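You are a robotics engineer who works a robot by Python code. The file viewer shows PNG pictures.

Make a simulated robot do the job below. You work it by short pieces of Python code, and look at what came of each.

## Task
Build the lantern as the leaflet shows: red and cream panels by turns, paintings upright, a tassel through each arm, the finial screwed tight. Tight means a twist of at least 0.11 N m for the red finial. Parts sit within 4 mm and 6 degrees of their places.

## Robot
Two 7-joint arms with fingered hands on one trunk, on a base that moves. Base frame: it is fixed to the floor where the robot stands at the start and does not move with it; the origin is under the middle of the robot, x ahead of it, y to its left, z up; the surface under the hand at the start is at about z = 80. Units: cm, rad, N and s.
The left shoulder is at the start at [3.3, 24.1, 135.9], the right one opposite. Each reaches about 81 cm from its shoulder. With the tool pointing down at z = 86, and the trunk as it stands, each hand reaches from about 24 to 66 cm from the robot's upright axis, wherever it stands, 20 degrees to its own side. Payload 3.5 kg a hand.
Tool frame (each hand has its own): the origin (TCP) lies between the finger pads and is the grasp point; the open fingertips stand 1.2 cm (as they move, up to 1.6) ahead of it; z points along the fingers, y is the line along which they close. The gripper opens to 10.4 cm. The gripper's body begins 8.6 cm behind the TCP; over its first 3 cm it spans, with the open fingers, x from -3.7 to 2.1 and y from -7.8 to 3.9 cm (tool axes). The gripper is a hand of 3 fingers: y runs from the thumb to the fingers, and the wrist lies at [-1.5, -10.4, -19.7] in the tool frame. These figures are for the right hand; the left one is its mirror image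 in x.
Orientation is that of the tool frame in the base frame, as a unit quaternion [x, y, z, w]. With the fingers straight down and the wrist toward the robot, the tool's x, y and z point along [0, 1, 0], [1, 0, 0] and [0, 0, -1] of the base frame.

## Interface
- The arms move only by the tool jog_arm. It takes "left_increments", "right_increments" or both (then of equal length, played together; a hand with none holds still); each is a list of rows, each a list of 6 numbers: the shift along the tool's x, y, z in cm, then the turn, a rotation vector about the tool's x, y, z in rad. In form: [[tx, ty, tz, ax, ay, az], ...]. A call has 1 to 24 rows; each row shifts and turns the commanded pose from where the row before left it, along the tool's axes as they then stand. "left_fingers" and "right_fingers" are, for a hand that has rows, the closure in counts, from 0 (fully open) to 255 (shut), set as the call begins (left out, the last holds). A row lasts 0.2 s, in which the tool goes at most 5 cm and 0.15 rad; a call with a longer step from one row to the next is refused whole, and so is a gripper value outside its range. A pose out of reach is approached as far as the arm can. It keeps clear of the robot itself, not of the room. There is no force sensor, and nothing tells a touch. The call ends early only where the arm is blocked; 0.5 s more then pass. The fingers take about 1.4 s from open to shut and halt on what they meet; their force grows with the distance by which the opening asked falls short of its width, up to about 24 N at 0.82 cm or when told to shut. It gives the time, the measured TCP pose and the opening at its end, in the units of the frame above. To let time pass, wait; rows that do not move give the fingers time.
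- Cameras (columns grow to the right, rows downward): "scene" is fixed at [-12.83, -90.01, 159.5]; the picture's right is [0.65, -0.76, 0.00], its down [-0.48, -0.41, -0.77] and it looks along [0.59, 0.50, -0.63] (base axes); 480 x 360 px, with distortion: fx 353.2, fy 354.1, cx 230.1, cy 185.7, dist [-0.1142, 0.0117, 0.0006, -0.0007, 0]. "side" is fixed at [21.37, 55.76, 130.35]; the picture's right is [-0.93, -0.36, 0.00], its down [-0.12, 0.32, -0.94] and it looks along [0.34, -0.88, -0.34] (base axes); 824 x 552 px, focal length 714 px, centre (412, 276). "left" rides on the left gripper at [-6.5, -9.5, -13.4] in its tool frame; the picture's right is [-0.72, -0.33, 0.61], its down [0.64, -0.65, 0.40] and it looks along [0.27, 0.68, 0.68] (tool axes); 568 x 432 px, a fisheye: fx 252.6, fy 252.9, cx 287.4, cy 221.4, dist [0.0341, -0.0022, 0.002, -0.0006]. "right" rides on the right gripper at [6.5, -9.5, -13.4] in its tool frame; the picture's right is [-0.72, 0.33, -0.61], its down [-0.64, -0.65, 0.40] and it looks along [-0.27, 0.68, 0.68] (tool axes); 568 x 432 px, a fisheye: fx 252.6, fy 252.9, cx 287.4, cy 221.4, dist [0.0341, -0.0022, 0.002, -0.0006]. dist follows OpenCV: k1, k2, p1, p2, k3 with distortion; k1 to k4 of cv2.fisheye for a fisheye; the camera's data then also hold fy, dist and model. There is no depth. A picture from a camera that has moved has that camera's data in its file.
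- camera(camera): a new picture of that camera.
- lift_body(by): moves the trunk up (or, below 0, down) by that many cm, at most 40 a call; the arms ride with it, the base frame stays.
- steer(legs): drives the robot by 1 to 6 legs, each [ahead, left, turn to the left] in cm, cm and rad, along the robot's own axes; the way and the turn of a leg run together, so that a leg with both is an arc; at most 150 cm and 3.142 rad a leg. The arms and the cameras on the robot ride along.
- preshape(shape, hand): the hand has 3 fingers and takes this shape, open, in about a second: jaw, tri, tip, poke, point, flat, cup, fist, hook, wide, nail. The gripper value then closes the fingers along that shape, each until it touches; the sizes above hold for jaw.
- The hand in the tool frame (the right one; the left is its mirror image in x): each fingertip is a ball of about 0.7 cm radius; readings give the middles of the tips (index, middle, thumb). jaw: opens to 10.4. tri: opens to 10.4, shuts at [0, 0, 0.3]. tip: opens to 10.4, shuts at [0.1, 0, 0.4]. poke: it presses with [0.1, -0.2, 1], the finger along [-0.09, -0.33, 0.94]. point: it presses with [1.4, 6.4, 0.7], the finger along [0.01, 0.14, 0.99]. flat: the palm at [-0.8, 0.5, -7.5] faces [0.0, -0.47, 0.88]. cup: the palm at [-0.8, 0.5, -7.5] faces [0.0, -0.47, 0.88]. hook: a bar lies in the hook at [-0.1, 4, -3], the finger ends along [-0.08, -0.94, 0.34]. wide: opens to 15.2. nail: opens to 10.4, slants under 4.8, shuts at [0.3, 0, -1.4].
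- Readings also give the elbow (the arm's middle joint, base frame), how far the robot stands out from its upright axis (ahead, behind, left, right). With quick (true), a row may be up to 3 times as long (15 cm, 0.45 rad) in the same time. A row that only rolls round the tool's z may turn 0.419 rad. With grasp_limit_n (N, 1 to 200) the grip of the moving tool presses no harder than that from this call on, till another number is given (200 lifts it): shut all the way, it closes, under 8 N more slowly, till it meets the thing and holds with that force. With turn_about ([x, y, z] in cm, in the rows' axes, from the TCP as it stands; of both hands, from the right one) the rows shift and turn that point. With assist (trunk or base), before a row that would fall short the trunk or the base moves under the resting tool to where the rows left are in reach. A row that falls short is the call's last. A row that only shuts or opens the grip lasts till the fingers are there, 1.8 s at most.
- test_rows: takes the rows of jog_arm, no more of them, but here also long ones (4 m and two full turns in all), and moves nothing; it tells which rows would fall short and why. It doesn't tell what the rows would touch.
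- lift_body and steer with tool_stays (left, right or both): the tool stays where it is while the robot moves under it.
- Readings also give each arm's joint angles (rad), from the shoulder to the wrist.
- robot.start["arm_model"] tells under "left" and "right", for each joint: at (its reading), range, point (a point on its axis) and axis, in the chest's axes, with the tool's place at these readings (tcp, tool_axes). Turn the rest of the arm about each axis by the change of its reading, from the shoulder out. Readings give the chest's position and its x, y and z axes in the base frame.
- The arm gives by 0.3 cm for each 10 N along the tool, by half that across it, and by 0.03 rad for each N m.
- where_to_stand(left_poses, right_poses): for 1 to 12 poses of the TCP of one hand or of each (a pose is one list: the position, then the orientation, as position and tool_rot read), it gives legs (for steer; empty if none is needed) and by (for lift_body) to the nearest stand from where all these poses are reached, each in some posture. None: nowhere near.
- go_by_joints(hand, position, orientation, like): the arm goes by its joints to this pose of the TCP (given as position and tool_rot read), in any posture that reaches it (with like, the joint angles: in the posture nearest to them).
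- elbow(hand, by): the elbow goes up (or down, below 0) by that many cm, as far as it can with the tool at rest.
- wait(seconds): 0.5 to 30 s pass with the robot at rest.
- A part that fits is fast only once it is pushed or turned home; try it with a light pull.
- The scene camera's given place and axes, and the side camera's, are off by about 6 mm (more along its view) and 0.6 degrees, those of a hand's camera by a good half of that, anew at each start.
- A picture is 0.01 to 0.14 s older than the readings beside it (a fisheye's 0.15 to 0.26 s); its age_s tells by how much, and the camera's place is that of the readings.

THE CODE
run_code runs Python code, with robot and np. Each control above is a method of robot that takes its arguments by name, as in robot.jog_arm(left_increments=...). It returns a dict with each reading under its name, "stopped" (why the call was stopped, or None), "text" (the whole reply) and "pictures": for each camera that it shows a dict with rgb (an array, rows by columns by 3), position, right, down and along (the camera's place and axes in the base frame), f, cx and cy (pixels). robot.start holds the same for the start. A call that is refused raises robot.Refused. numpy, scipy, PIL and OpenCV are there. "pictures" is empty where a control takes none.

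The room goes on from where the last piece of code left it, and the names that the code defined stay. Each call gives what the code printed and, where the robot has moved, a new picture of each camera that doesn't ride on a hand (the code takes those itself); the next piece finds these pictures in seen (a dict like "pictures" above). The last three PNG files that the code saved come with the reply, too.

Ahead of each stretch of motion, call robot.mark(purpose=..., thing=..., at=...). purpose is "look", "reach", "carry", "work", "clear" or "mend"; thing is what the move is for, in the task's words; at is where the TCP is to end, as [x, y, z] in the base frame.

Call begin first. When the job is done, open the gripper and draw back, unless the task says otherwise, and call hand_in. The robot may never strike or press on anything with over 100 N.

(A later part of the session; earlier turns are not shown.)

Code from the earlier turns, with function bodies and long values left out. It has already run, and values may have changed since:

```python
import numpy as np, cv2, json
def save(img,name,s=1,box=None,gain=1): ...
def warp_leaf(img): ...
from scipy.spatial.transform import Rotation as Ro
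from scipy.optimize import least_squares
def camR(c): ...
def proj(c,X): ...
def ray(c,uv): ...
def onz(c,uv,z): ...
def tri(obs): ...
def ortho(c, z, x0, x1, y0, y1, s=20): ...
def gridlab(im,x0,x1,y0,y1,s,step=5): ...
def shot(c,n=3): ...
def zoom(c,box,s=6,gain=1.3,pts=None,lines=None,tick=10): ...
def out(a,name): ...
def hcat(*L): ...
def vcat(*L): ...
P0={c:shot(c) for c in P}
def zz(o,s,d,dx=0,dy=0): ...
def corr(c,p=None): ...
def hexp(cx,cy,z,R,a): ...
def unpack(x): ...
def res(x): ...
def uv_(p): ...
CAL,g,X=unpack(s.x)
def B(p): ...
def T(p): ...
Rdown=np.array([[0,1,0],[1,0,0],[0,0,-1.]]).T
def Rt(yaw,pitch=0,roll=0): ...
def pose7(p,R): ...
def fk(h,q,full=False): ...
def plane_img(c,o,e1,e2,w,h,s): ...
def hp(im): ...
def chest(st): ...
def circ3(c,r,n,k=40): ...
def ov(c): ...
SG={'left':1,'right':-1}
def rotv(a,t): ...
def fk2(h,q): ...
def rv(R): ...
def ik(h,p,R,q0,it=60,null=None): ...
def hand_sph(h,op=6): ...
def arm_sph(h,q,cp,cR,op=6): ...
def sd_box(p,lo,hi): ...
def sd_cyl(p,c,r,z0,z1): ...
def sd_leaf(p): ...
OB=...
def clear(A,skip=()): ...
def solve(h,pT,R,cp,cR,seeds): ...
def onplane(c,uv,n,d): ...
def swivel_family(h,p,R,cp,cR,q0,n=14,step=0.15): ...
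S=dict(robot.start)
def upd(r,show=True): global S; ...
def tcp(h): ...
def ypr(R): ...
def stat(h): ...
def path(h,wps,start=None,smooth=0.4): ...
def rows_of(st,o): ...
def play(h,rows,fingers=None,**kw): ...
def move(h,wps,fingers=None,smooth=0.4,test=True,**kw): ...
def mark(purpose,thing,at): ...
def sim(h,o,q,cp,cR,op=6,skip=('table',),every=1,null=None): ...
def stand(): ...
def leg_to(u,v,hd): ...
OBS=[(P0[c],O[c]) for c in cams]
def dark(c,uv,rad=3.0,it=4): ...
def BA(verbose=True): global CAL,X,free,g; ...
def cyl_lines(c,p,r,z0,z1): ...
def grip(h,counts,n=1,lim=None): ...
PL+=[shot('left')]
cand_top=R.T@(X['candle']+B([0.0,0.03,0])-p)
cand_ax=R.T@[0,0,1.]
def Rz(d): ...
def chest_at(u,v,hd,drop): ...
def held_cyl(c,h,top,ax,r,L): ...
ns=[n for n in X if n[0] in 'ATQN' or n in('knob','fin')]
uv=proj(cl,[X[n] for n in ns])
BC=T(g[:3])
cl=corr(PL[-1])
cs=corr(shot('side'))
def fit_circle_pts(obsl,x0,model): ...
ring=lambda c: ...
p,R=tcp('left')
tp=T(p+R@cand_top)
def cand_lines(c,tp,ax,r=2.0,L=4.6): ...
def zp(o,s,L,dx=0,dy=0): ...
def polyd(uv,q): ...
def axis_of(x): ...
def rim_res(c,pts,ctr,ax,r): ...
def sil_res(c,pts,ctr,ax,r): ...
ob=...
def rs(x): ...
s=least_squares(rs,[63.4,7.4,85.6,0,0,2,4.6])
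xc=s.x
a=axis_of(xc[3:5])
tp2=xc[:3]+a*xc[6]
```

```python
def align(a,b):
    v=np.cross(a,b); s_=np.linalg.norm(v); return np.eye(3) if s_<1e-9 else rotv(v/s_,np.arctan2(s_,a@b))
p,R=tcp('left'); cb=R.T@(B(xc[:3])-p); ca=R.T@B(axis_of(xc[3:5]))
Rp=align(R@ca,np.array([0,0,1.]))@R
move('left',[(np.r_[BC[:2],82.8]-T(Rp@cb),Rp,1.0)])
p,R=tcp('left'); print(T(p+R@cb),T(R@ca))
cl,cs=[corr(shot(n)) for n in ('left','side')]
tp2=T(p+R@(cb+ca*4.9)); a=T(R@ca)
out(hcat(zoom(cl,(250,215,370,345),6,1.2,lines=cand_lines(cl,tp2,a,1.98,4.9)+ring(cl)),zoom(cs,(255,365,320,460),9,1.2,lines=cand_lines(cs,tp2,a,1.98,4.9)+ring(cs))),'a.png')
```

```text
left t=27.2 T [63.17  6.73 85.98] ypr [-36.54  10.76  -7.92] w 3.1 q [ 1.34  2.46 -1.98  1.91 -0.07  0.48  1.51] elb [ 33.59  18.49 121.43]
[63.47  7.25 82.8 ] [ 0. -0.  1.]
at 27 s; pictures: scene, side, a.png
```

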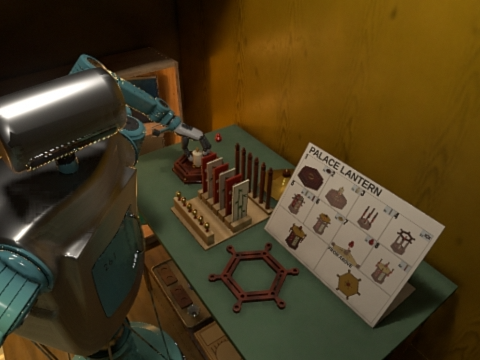

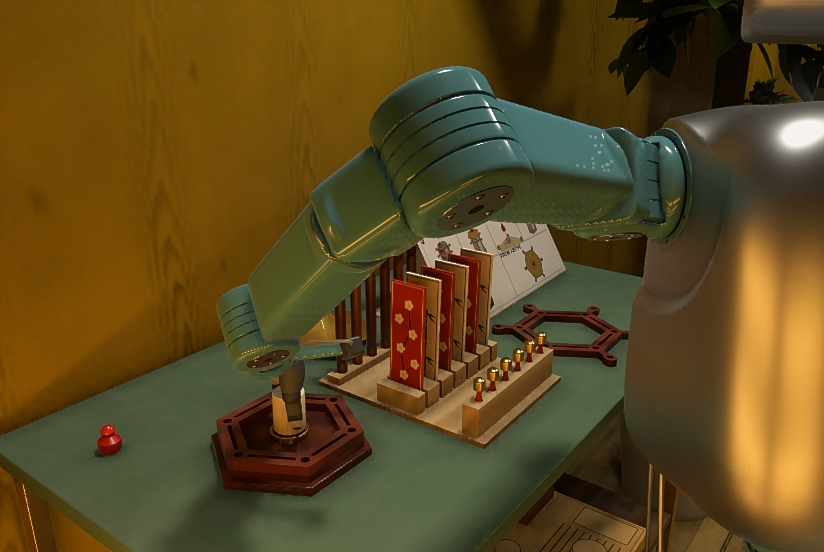

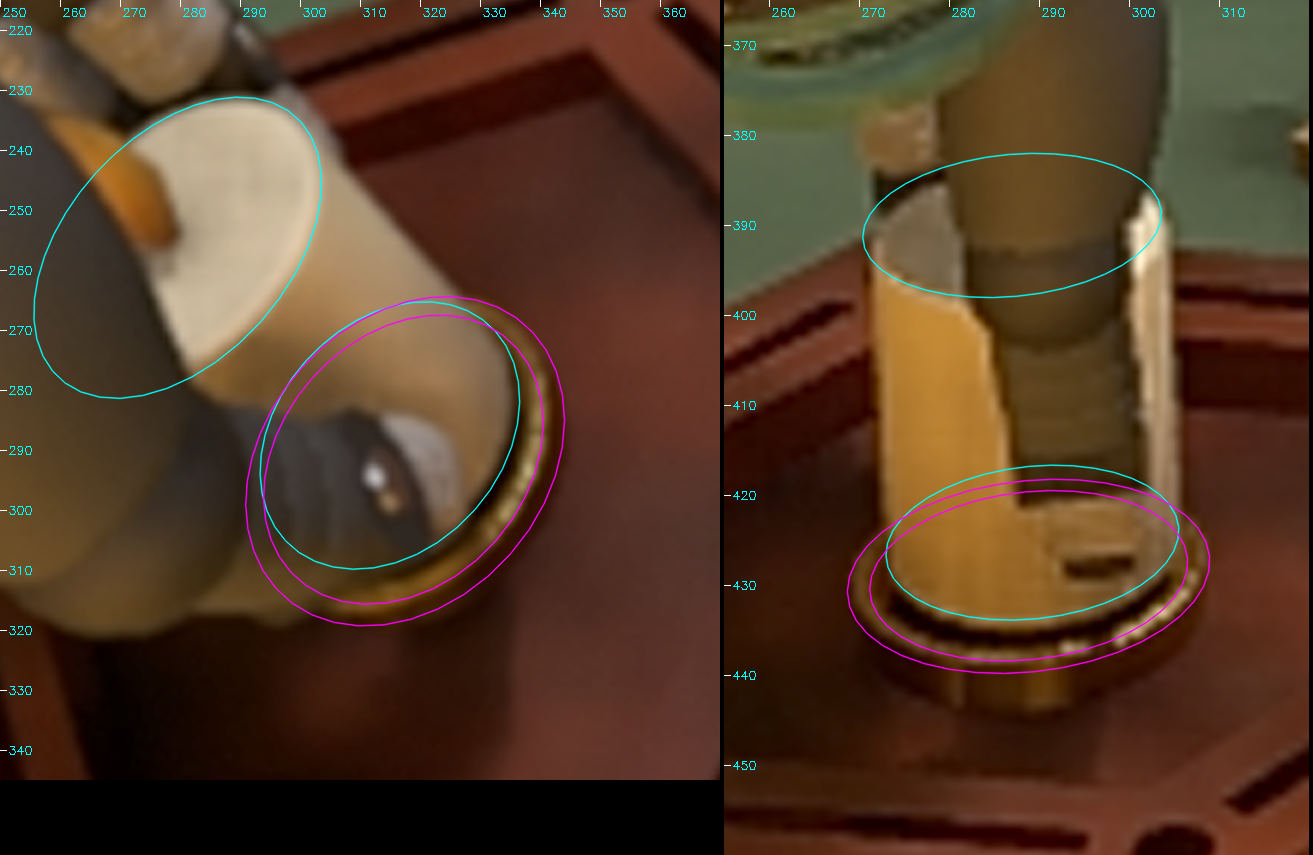

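```python
mark('work','candle',np.r_[BC[:2],81.5]-T(Rp@cb))
move('left',[(np.r_[BC[:2],82.5]-T(Rp@cb),Rp,0.4),(np.r_[BC[:2],81.4]-T(Rp@cb),Rp,0.5)])
p,R=tcp('left'); print(T(p+R@cb),T(R@ca),S['left_fingertips'])
cl,cs=[corr(shot(n)) for n in ('left','side')]
tp2=T(p+R@(cb+ca*4.9)); a=T(R@ca)
out(hcat(zoom(cl,(250,215,370,345),6,1.2,lines=cand_lines(cl,tp2,a,1.98,4.9)+ring(cl)),zoom(cs,(255,365,320,460),9,1.2,lines=cand_lines(cs,tp2,a,1.98,4.9)+ring(cs))),'a.png')
```

```text
left t=28.6 T [63.1   6.78 84.7 ] ypr [-36.54  10.76  -7.92] w 3.29 q [ 1.37  2.44 -2.02  1.89 -0.07  0.48  1.49] elb [ 33.66  18.52 120.74]
[63.39  7.3  81.52] [ 0. -0.  1.] [[-0.56, 2.05, 0.4], [1.08, 2.17, 0.33], [-0.1, -2.62, 0.16]]
at 29 s; pictures: scene, side, a.png
```

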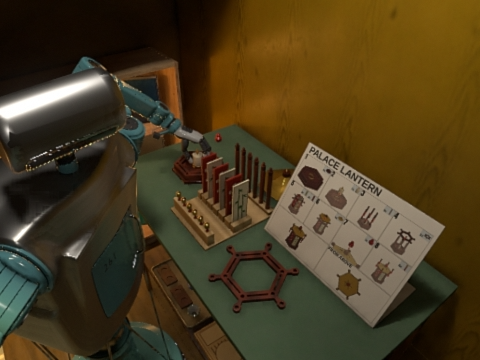

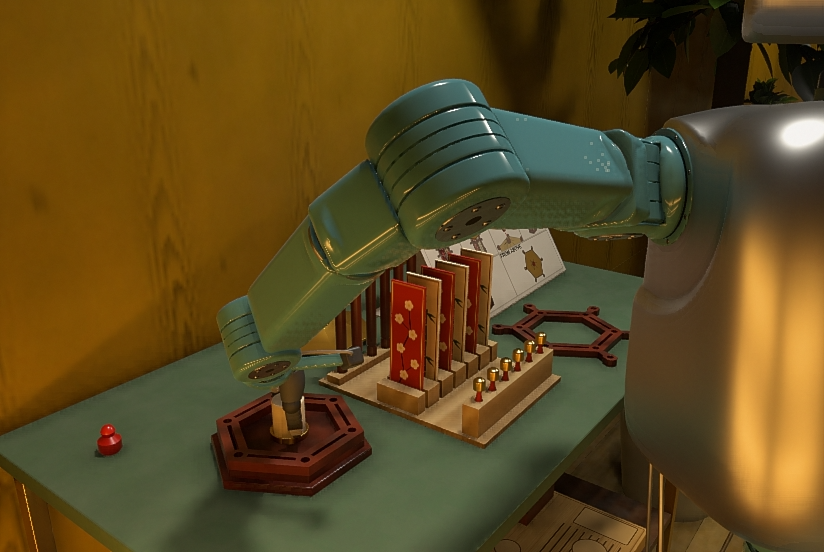

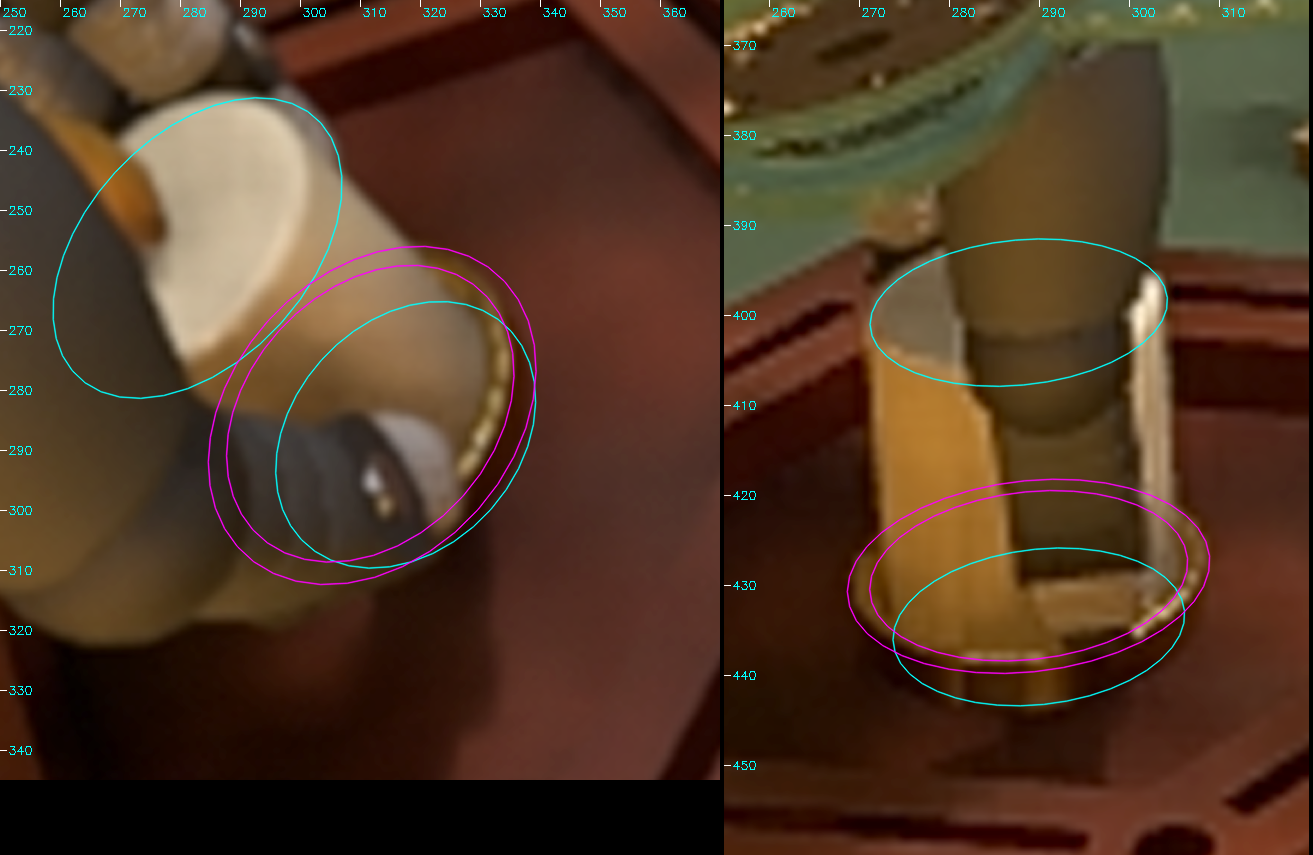

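```python
MP={'left':np.array([-6.5,-9.5,-13.4]),'right':np.array([6.5,-9.5,-13.4])}
MR={}
for h in SG:
    R0=Ro.from_quat(robot.start[h+'_tool_rot']).as_matrix(); MR[h]=R0.T@camR(P0[h]); print(h,R0.T@(P0[h]['position']-robot.start[h+'_position']),np.round(MR[h].T,4).tolist())
p,R=tcp('left')
for i in range(4):
    c=robot.camera(camera='left')['pictures']['left']
    print(R.T@(c['position']-p),np.degrees(rv(MR['left'].T@R.T@camR(c))),c['position'],c['along'],c['age_s'])
print(S['text'])
cl=corr(shot('left'))
out(zoom(cl,(220,150,460,400),4,1.2,lines=ring(cl),pts=proj(cl,[X['A%d'%i] for i in range(6)])),'a.png')
```

```text
left [ -6.51  -9.53 -13.45] [[-0.7193, -0.327, 0.6129], [0.6407, -0.6533, 0.4034], [0.2685, 0.6829, 0.6794]]
right [  6.61  -9.42 -13.41] [[-0.7207, 0.3264, -0.6116], [-0.6388, -0.6553, 0.4031], [-0.2692, 0.6812, 0.6808]]
[ -6.36  -9.53 -13.48] [-0.15 -0.14 -0.1 ] [51.75 -3.04 96.9 ] [ 0.64 -0.52 -0.57] 0.156
[ -6.36  -9.53 -13.48] [-0.15 -0.14 -0.1 ] [51.75 -3.04 96.9 ] [ 0.64 -0.52 -0.57] 0.156
[ -6.36  -9.53 -13.48] [-0.15 -0.14 -0.1 ] [51.75 -3.04 96.9 ] [ 0.64 -0.52 -0.57] 0.156
[ -6.36  -9.53 -13.48] [-0.15 -0.14 -0.1 ] [51.75 -3.04 96.9 ] [ 0.64 -0.52 -0.57] 0.156
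clock: 28.6
left_position: [62.72, -9.67, 84.7]
left_tool_rot: [0.94, 0.322, -0.034, 0.111]
left_gripper_width: 3.29
left_shape: jaw
left_fingertips: [[-0.56, 2.05, 0.4], [1.08, 2.17, 0.33], [-0.1, -2.62, 0.16]]
left_joint angles: [1.374, 2.438, -2.023, 1.887, -0.073, 0.48, 1.485]
left_elbow: [37.29, 9.24, 120.74]
right_position: [-11.02, -66.92, 78.06]
right_tool_rot: [0.965, 0.254, -0.016, -0.064]
right_gripper_width: 10.34
right_shape: jaw
right_fingertips: [[0.52, 5.78, 0.32], [-1.05, 5.9, 0.4], [0.01, -5.97, 0.22]]
right_joint angles: [-0.504, 0.766, 0.316, 2.508, 0.579, -1.295, 0.459]
right_elbow: [-37.54, -43.22, 95.96]
left joints allow a turn about the tool's z of: [6.283, -3.142]
trunk travel left (down, up): [-23.4, 52.0]
robot x, y, heading: [3.26, -23.75, -1.059]
stands out: [39.0, 24.0, 65.4, 53.3]
chest position: [6.68, -29.09, 114.08]
chest axes: [[0.4839, -0.8552, -0.1856], [0.8704, 0.4924, 0.0006], [0.0909, -0.1619, 0.9826]]
at 29 s; pictures: a.png
```

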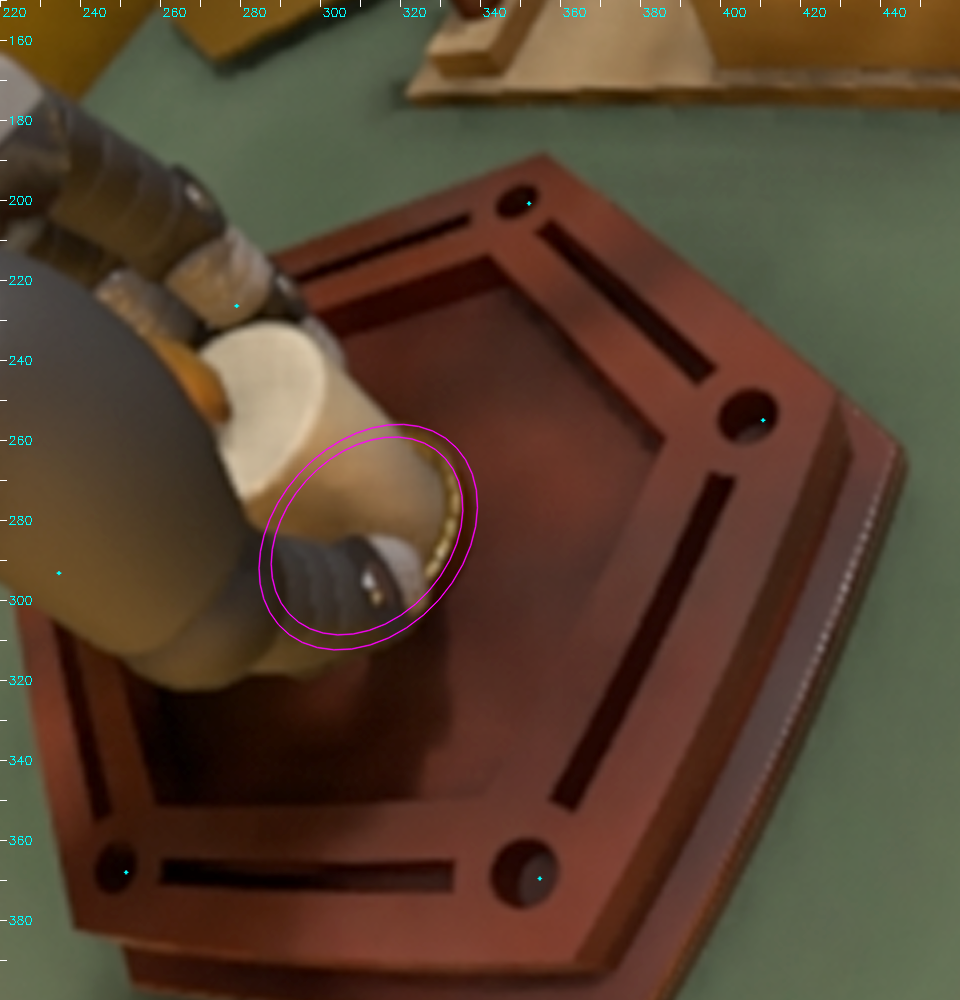

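```python
def rel(h,steps,fingers=None,**kw):
    """steps: list of table-frame shifts, one per row"""
    p,R=tcp(h); rows=[[float(x) for x in R.T@B(d)]+[0,0,0] for d in steps]
    r=play(h,rows,fingers,**kw); stat(h); return r
rel('left',[(0,0,-0.15),(0,0,-0.15),(0,0,0)]); print(S['left_fingertips'])
s1=shot('side')
rel('left',[(0,0,0.25),(0,0,0.2),(0,0,0.2),(0,0,0.25),(0,0,0.2)],fingers=255,grasp_limit_n=2); print(S['left_fingertips'])
s2=shot('side')
out(hcat(zoom(cs,(255,365,320,460),7,1.2),zoom(s1,(255,365,320,460),7,1.2),zoom(s2,(255,365,320,460),7,1.2)),'a.png')
```

```text
left t=29.2 T [63.07  6.93 84.58] ypr [-36.54  10.76  -7.92] w 3.35 q [ 1.38  2.44 -2.03  1.89 -0.07  0.48  1.48] elb [ 33.58  18.64 120.2 ]
[[-0.59, 2.09, 0.41], [1.08, 2.17, 0.33], [-0.14, -2.58, 0.2]]
left t=30.7 T [63.06  6.91 85.38] ypr [-36.55  10.69  -7.77] w 3.18 q [ 1.36  2.45 -2.    1.89 -0.07  0.48  1.49] elb [ 33.45  18.04 120.95]
[[-0.59, 2.09, 0.41], [1.16, 2.16, 0.47], [0.06, -2.68, 0.3]]
at 31 s; pictures: scene, side, a.png
```

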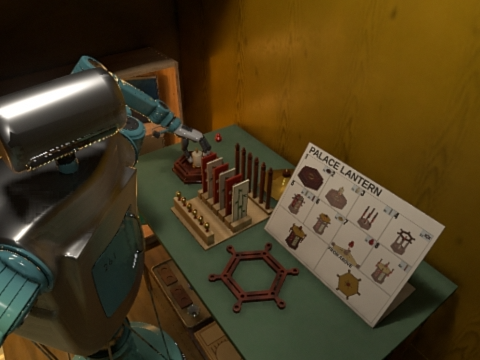

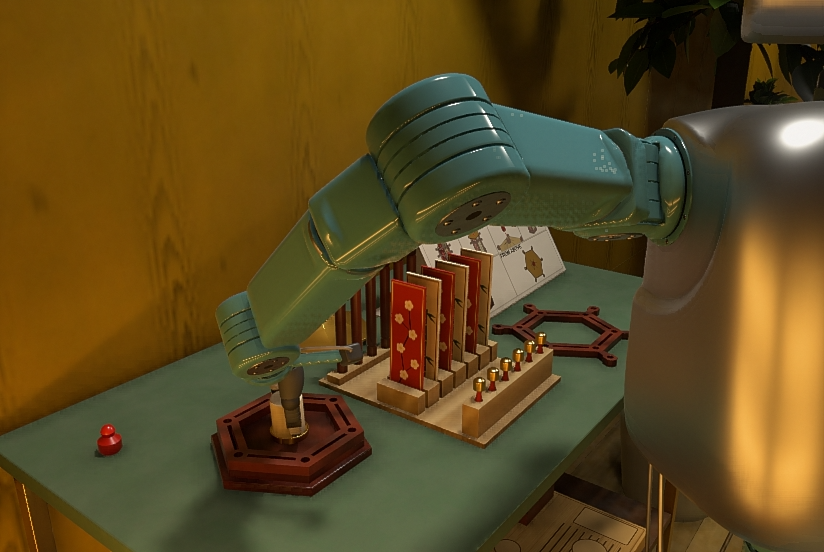

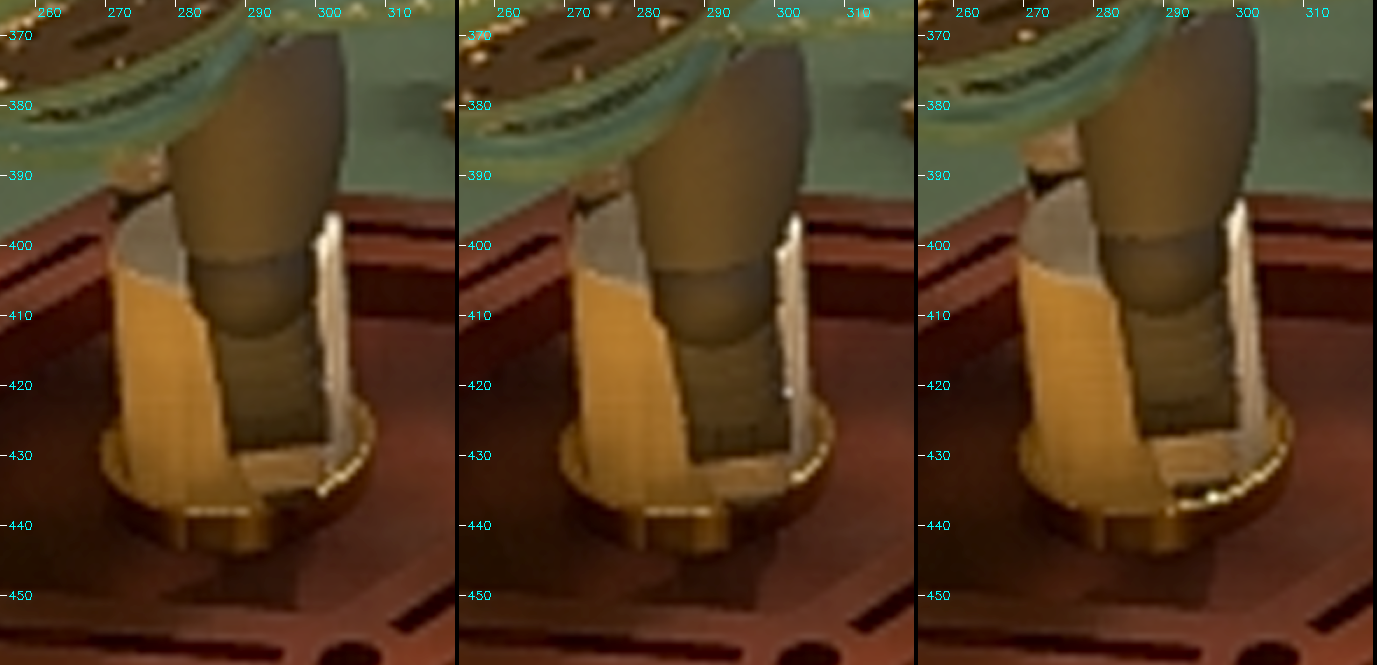

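```python
rel('left',[(0,0,-0.3),(0,0,-0.3),(0,0,-0.15)],grasp_limit_n=12)
mark('clear','candle',[61,9,97])
grip('left',100,lim=200)
p,R=tcp('left')
move('left',[(T(p)+[0,0,5],None,2.5),([60,10,97],Rt(-30,5,-3),4)])
s3=corr(shot('side')); PL.append(shot('left')); cl=corr(PL[-1])
tp2=np.r_[BC[:2],81.78+4.9]
out(hcat(zoom(s3,(255,365,320,460),8,1.2,lines=cand_lines(s3,tp2,[0,0,1.],1.98,4.9)),zoom(cl,(230,200,480,432),4,1.2,lines=cand_lines(cl,tp2,[0,0,1.],1.98,4.9),pts=proj(cl,[X['A%d'%i] for i in range(6)]))),'a.png')
```

```text
left t=31.7 T [62.91  7.01 84.63] ypr [-36.55  10.69  -7.77] w 3.08 q [ 1.37  2.44 -2.02  1.89 -0.07  0.48  1.48] elb [ 33.46  18.37 120.55]
left t=33.1 width 6.25 [[-0.64, 3.74, 0.41], [1.09, 3.72, 0.37], [0.03, -4.08, 0.29]]
left t=35.2 T [60.13 10.14 97.08] ypr [-29.99   5.41  -3.12] w 6.27 q [ 0.08  2.56 -1.87  2.06  1.23  1.11  0.68] elb [ 47.28   1.01 137.11]
at 35 s; pictures: scene, side, a.png
```

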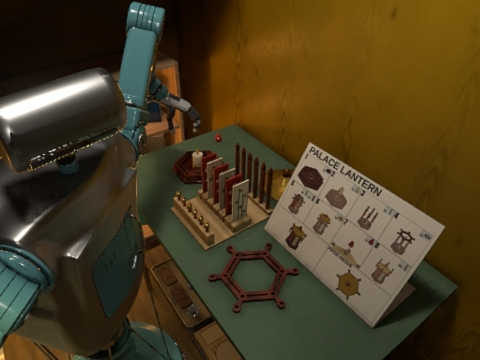

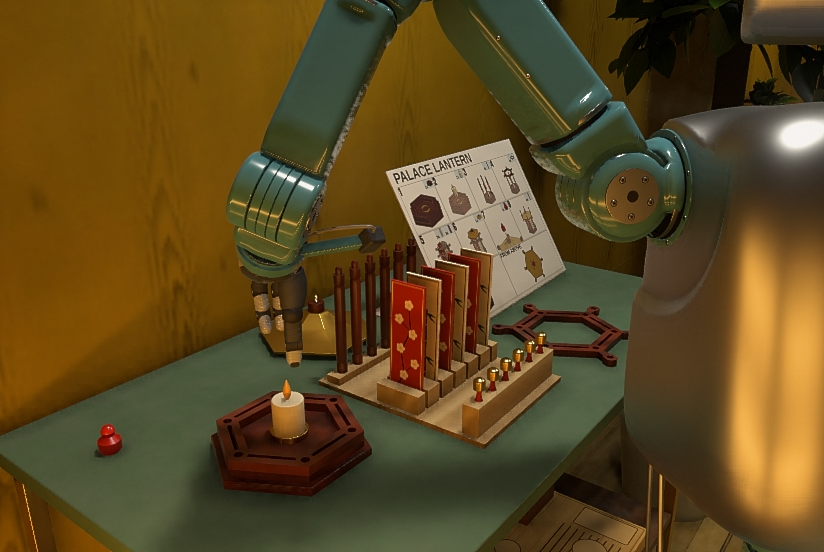

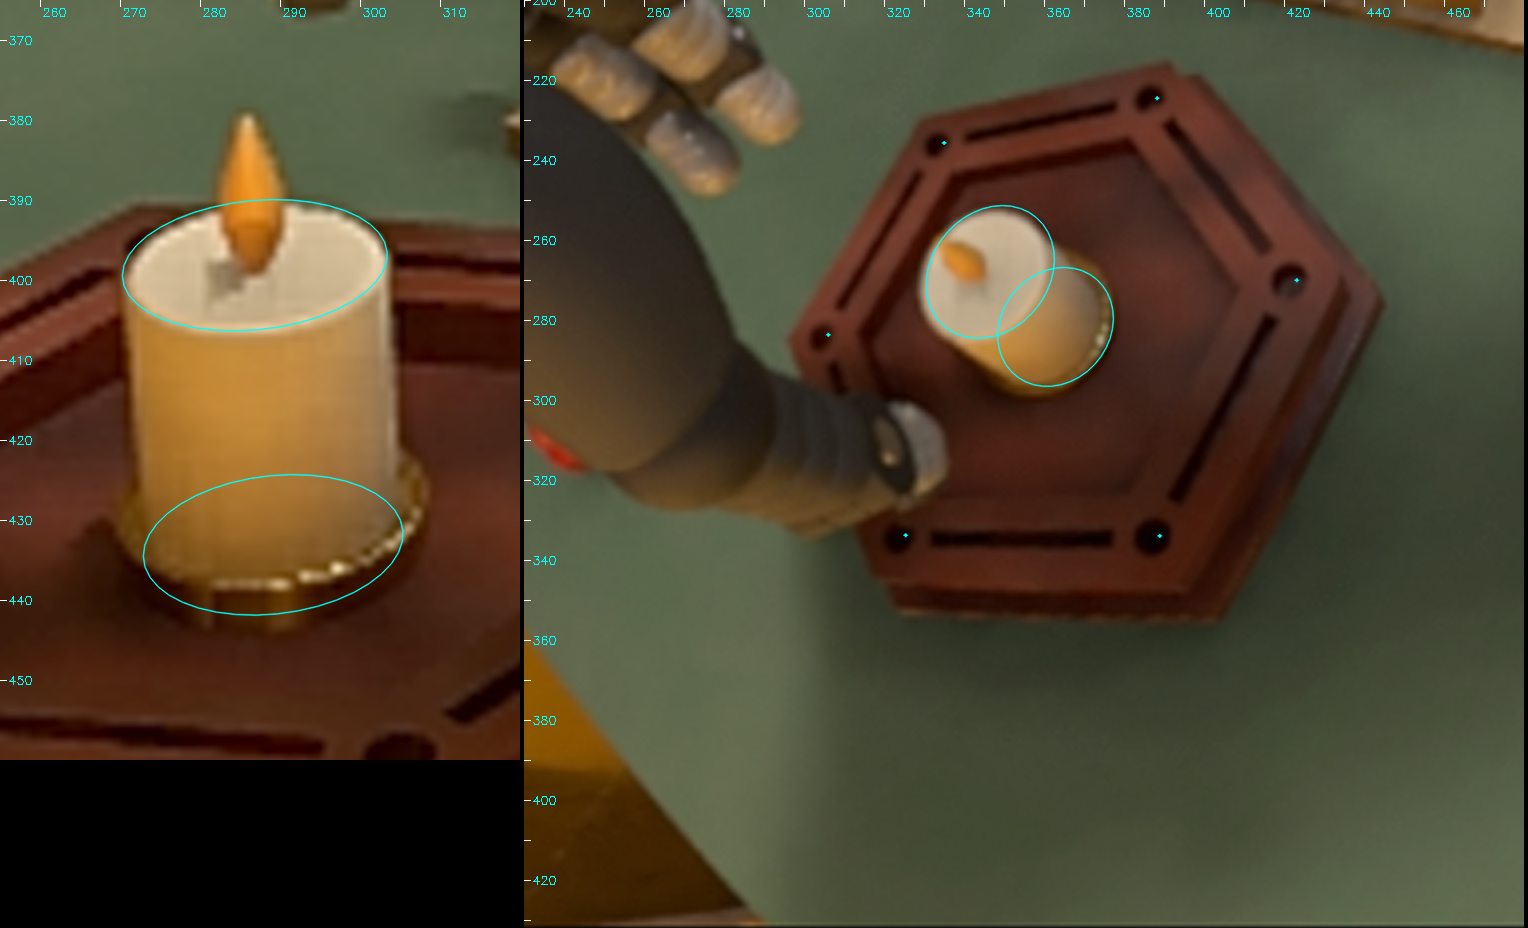

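```python
OBS.append((PL[-1],{'A%d'%i:dark(cl,proj(cl,X['A%d'%i])[0]-[1.5,0],rad=4.2) for i in (1,2,3,4,5)}))
WS=(9.3,5,18)
q=np.array(S['left_joint angles']); p,R=tcp('left'); p=p+[0,0,22]
s0=stand()
for t in np.linspace(0,1,7):
    c2,R2=chest_at(*(s0+(np.array(WS)-s0)*t),0); q,e=ik('left',R2.T@(p-c2),R2.T@R,q); print(q,'%.2f'%e,T(arm_sph('left',q,c2,R2)[14,:3]))
qr=np.array([-0.15,0.2,-0.1,1.3,0,-0.6,0.0])
for t in np.linspace(0,1,9):
    qq=q+(qr-q)*t; A=arm_sph('left',qq,c2,R2); pp,Rp,_,_=fk2('left',qq); print(T(R2@pp+c2),ypr(R2@Rp),clear(A)['table'],'vmax %.1f'%(T(A[:,:3])[:,1]+A[:,3]).max())
print(pp+[1,0,136])
```

```text
[-0.13  2.57 -1.69  2.09  1.31  1.01  0.73] 0.85 [ 44.58   3.06 159.41]
[ 0.18  2.57 -1.18  2.22  1.11  0.4   0.95] 0.83 [ 34.55  16.83 159.69]
[ 0.02  2.45 -0.63  2.23  1.26  0.1   0.95] 0.00 [ 32.94  25.02 158.14]
[-0.34  2.3   0.06  2.13  1.32 -0.24  0.93] 0.00 [ 33.3   33.33 153.64]
[-0.69  2.57  0.47  1.96  1.36 -0.25  1.03] 0.01 [ 33.84  34.   153.6 ]
[-1.15  2.57  1.16  1.74  1.37 -0.65  0.79] 4.64 [ 32.48  42.06 144.83]
[-1.15  2.57  1.27  1.65  1.35 -0.67  0.82] 21.01 [ 24.4   50.04 145.12]
[ 61.56  28.22 126.64] [-10.31  14.43  -5.82] (44.7, 12) vmax 56.3
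[ 60.4   50.33 128.9 ] [ 1.78 20.44  7.64] (51.3, 12) vmax 61.5
[ 51.63  69.37 128.36] [13.62 22.96 17.47] (57.7, 21) vmax 72.1
[ 38.69  82.29 122.95] [24.8  21.34 23.49] (57.7, 21) vmax 85.5
[ 25.94  87.49 112.5 ] [33.55 15.62 26.25] (56.8, 13) vmax 91.2
[17.32 84.84 98.8 ] [37.71  6.95 26.27] (50.0, 13) vmax 88.8
[15.18 75.43 84.95] [35.56 -2.29 23.36] (39.2, 13) vmax 79.3
[19.86 61.03 74.41] [26.42 -8.69 17.4 ] (25.3, 13) vmax 64.5
[29.78 43.67 70.1 ] [11.7  -8.74 10.24] (10.5, 13) vmax 46.3
[33.75 30.45 71.26]
at 35 s; pictures: none, as the robot has not moved
```

```python
mark('clear','candle',[50,-22,112])
upd(robot.lift_body(by=22)); stat('left'); stat('right'); print(S['chest position'],S['trunk travel left (down, up)'])
cp,cR=chest(S); q=np.array(S['left_joint angles'])
Rh=rotv([0,0,1],S['robot x, y, heading'][2]); o_=np.r_[S['robot x, y, heading'][:2],0]
for tgt in ([32,31,106],[30,33,108]):
    tp=o_+Rh@tgt; tR=Rh@Rdown
    qt,e=ik('left',cR.T@(tp-cp),cR.T@tR,[-0.4,0.7,0.25,2.4,0.5,-1.3,0.45]); print(qt,e)
    for t in np.linspace(0,1,9):
        qq=q+(qt-q)*t; A=arm_sph('left',qq,cp,cR); pp,Rp,_,_=fk2('left',qq); c=clear(A); k=min(c,key=lambda k:c[k][0]); print(T(cR@pp+cp),ypr(cR@Rp),k,c[k])
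```

```text
left t=38.3 T [ 60.07  10.1  118.91] ypr [-30.09   5.26  -3.18] w 6.27 q [-0.44  2.56 -1.69  2.1   1.48  1.29  0.67] elb [ 49.9   -1.47 156.93]
right t=38.3 T [  6.7  -67.45  99.87] ypr [-45.6   -7.56   0.09] w 10.34 q [-0.37  0.79  0.15  2.37  0.59 -1.37  0.46] elb [-25.21 -51.84 115.44]
[4.04, -24.56, 135.99] [-45.4, 30.0]
[-0.25  0.75  0.14  2.51  0.54 -1.51  0.53] 1.21606206192835
[ 60.09  10.12 118.94] [-29.87   5.22  -3.13] posts (26.8, 7)
[ 52.95   5.68 107.34] [-34.37  -9.38 -15.53] panels (15.0, 7)
[ 45.56  -0.78 100.34] [-46.57 -17.43 -26.53] panels (7.3, 6)
[40.11 -7.68 96.95] [-60.52 -17.85 -33.27] panels (8.1, 5)
[ 37.82 -14.37  95.86] [-70.66 -13.61 -32.63] panels (10.2, 4)
[ 39.04 -20.47  96.5 ] [-74.57  -8.46 -25.45] panels (10.6, 4)
[ 43.31 -24.93  98.74] [-71.43  -4.26 -15.18] panels (8.5, 6)
[ 49.22 -26.12 102.11] [-61.14  -1.53  -5.72] panels (4.5, 8)
[ 54.35 -22.99 105.24] [-44.56  -1.29   0.11] panels (6.4, 7)
[-0.39  0.78  0.35  2.51  0.67 -1.5   0.5 ] 3.607749369107907
[ 60.09  10.12 118.94] [-29.87   5.22  -3.13] posts (26.8, 7)
[ 53.42   5.17 107.26] [-34.67  -8.98 -15.45] panels (14.6, 7)
[ 46.3   -1.67 100.31] [-46.55 -16.77 -26.37] panels (6.3, 6)
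[41.01 -8.8  97.19] [-59.85 -17.18 -33.14] panels (7.2, 5)
[ 38.86 -15.44  96.56] [-69.36 -13.13 -32.84] panels (9.5, 4)
[ 40.25 -21.    97.63] [-72.76  -8.29 -26.19] panels (9.8, 5)
[ 44.71 -24.37 100.05] [-69.24  -4.66 -16.35] panels (7.4, 6)
[ 50.68 -24.01 103.22] [-58.66  -2.84  -6.85] panels (4.4, 8)
[ 55.57 -19.1  105.95] [-41.76  -3.61  -0.1 ] panels (6.9, 8)
at 38 s; pictures: scene, side
```

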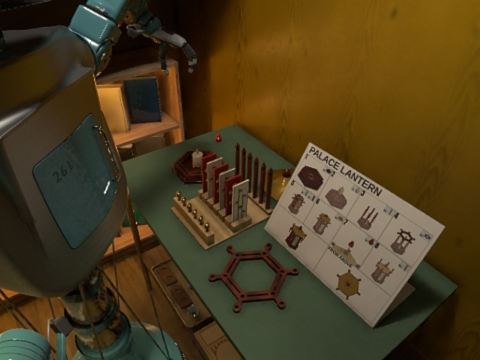

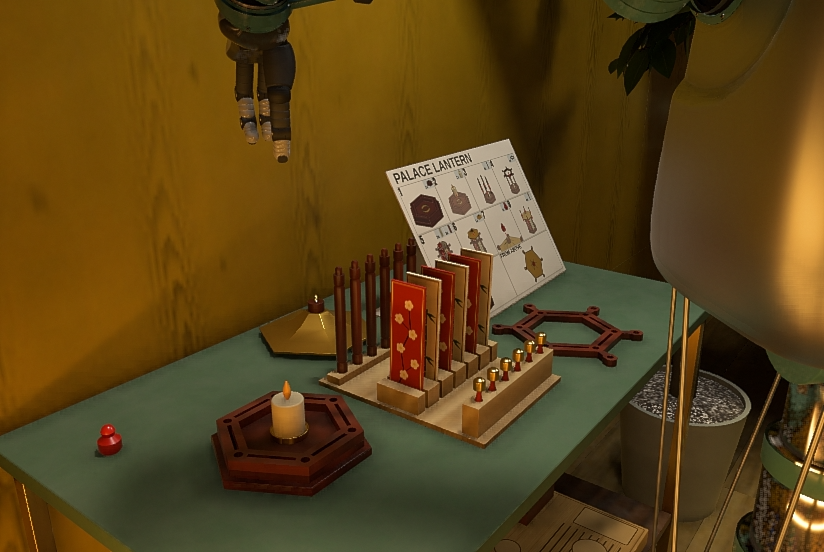

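```python
tp=o_+Rh@[38,29,110]; tR=Rh@Rdown
qt,e=ik('left',cR.T@(tp-cp),cR.T@tR,[0,0.7,-0.2,2.3,0.5,-1.5,0.45]); print(qt,e)
try:
    r=upd(robot.go_by_joints(hand='left',position=[float(x) for x in tp],orientation=[float(x) for x in Ro.from_matrix(tR).as_quat()],like=[float(x) for x in qt]))
    stat('left')
except robot.Refused as ex: print('refused',ex)
```

```text
[ 0.18  0.73 -0.08  2.42  0.58 -1.71  0.57] 9.806321094838667e-05
left t=43.0 T [ 56.56 -29.08 110.07] ypr [-45.92   0.22  -0.06] w 6.27 q [ 0.18  0.73 -0.08  2.42  0.59 -1.7   0.57] elb [ 47.31   2.54 114.16]
at 43 s; pictures: scene, side
```

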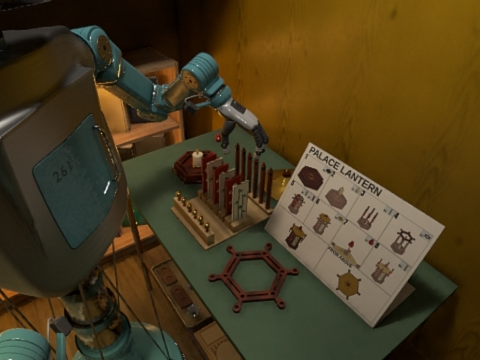

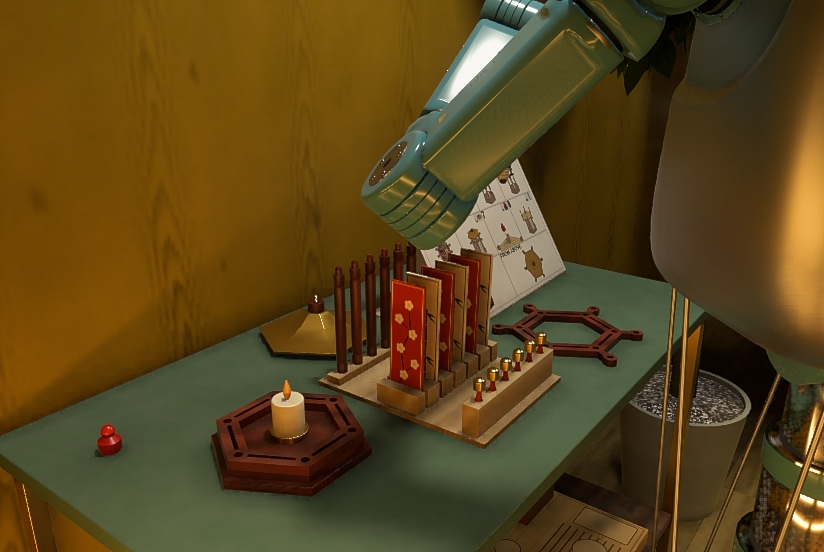

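```python
def legs_via(L):
    s_=stand(); o=[]
    for u,v,hd in L:
        th=np.radians(hd-s_[2]); d=rotv([0,0,1],-np.radians(s_[2]))[:2,:2]@(np.array([u,v])-s_[:2])
        k=1 if abs(th)<1e-3 else (th/2)/np.sin(th/2); d=k*rotv([0,0,1],-th/2)[:2,:2]@d
        o.append([float(d[0]),float(d[1]),float(th)]); s_=np.array([u,v,hd])
    return o
mark('reach','post',[69.5,-9.3,96])
move('right',[(T(o_+Rh@[42,-33,106]),Rt(stand()[2]-10),3.5)],fingers=165)
lg=legs_via([(8.6,-10,-13),(9.3,2,20)]); print(lg)
upd(robot.steer(legs=lg)); print(stand()); stat('left'); stat('right')
PR=[shot('right')]; PL.append(shot('left'))
out(hcat(PL[-1]['rgb'],PR[-1]['rgb']),'a.png')
```

```text
right t=44.6 T [ 14.94 -75.33 106.14] ypr [-55.65  -0.11   0.02] w 3.94 q [ 0.16  0.73 -0.09  2.2   0.47 -1.57  0.6 ] elb [-15.98 -58.8  113.88]
[[-6.606637850709191, 10.372711349513056, 0.572053138693582], [1.4512530618215251, 12.10145792117733, 0.5759586531581288]]
[ 9.4   1.68 20.34]
left t=48.5 T [ 35.03  42.06 109.97] ypr [20.17  0.24 -0.09] w 6.27 q [ 0.18  0.73 -0.08  2.42  0.59 -1.7   0.57] elb [  2.78  46.28 113.75]
right t=48.5 T [ 60.56 -14.65 106.  ] ypr [10.44 -0.16 -0.01] w 3.63 q [ 0.16  0.73 -0.08  2.2   0.47 -1.56  0.6 ] elb [ 33.06 -35.84 113.81]
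at 48 s; pictures: scene, side, a.png
```

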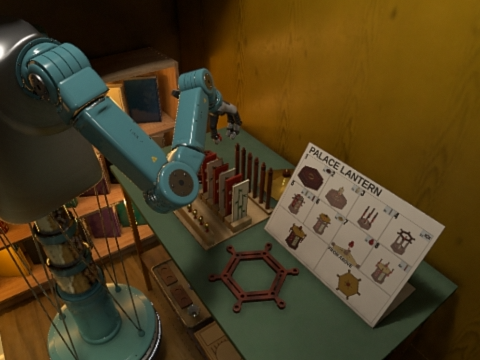

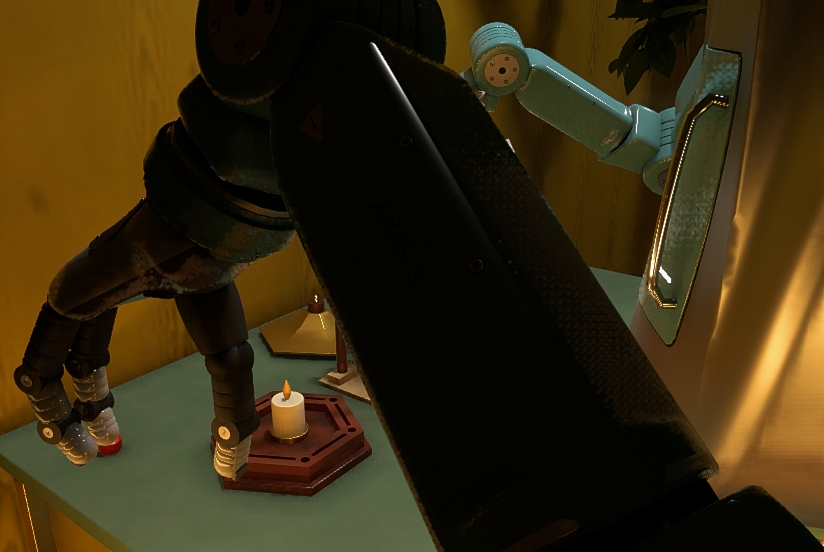

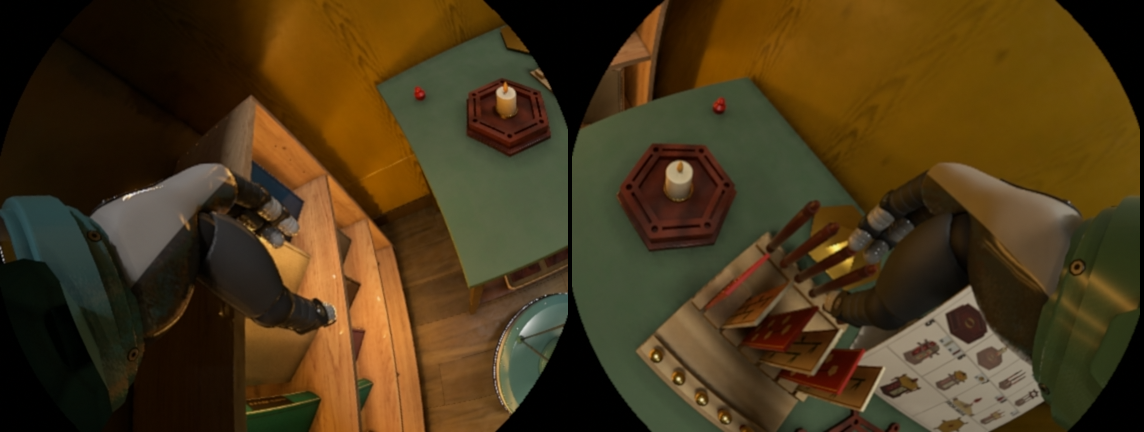

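```python
cp,cR=chest(S)
OB['shelf']=lambda p:sd_box(p,(-40,55,0),(90,90,108))
stL,oL=path('left',[([28,39,97],Rt(15),4),([21,36,77],Rt(15,15),4)])
sim('left',oL,S['left_joint angles'],cp,cR,skip=(),every=3)
Q=lambda i:T(X['Q%d'%i])
Rpick=Rt(0)
stR,oR=path('right',[(Q(0)+[0,0.25,3.2],Rpick,2.0)])
rl,rr=rows_of(stL,oL),rows_of(stR,oR); rr+=[[0.]*6]*(len(rl)-len(rr))
print(robot.test_rows(left_increments=rl,right_increments=rr)['text'][:300])
upd(robot.jog_arm(left_increments=rl,right_increments=rr,right_fingers=175)); stat('left'); stat('right')
PR.append(shot('right')); cr=corr(PR[-1]); cs=corr(shot('side'))
ns=[n for n in X if n[0] in 'ATQN' or n in('knob','fin')]
uv=proj(cr,[X[n] for n in ns]); a=zoom(cr,(0,40,400,432),3,1.3,pts=uv)
for n,p_ in zip(ns,uv): cv2.putText(a,n,(int((p_[0])*3+8),int((p_[1]-40)*3)),0,0.45,(255,255,255),1)
out(a,'a.png')
```

```text
0 [ 34.57  41.86 109.13] e0.00 [ 0.12  0.74 -0.07  2.43  0.57 -1.67  0.57] elb z 113.8 shelf (4.4, 14)
3 [ 29.98  39.86 100.65] e0.00 [-0.29  0.72 -0.03  2.44  0.4  -1.33  0.5 ] elb z 113.5 shelf (7.4, 14)
6 [25.75 38.04 90.58] e0.00 [-0.61  0.59 -0.07  2.25  0.13 -0.81  0.43] elb z 114.1 shelf (13.0, 15)
9 [22.14 36.49 80.25] e0.00 [-0.68  0.37 -0.09  1.83 -0.1  -0.23  0.4 ] elb z 112.8 table (11.8, 7)
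11 [21. 36. 77.] e0.00 [-0.65  0.3  -0.07  1.66 -0.15 -0.04  0.38] elb z 111.9 table (12.0, 6)
every row is in reach
left fingertips at the last pose, as now bent (base frame): [[33.4, 28.8, 77.7], [33.3, 30.5, 77.7], [25.7, 29.4, 75.8]]
right fingertips at the last pose, as now bent (base frame): [[67.4, -26.7, 100.3], [67.0, -28.3, 100.3], [62.3, -25.9, 100.4]]
left t=51.2 T [20.93 35.74 77.19] ypr [14.78 14.86  0.26] w 6.27 q [-0.66  0.29 -0.07  1.67 -0.13 -0.05  0.35] elb [-14.62  27.86 112.04]
right t=51.2 T [ 69.39  -8.99 100.78] ypr [-0.05 -0.16 -0.02] w 3.3 q [ 0.46  0.49 -0.32  1.72  0.2  -1.46  0.68] elb [ 38.2  -27.33 112.28]
at 51 s; pictures: scene, side, a.png
```

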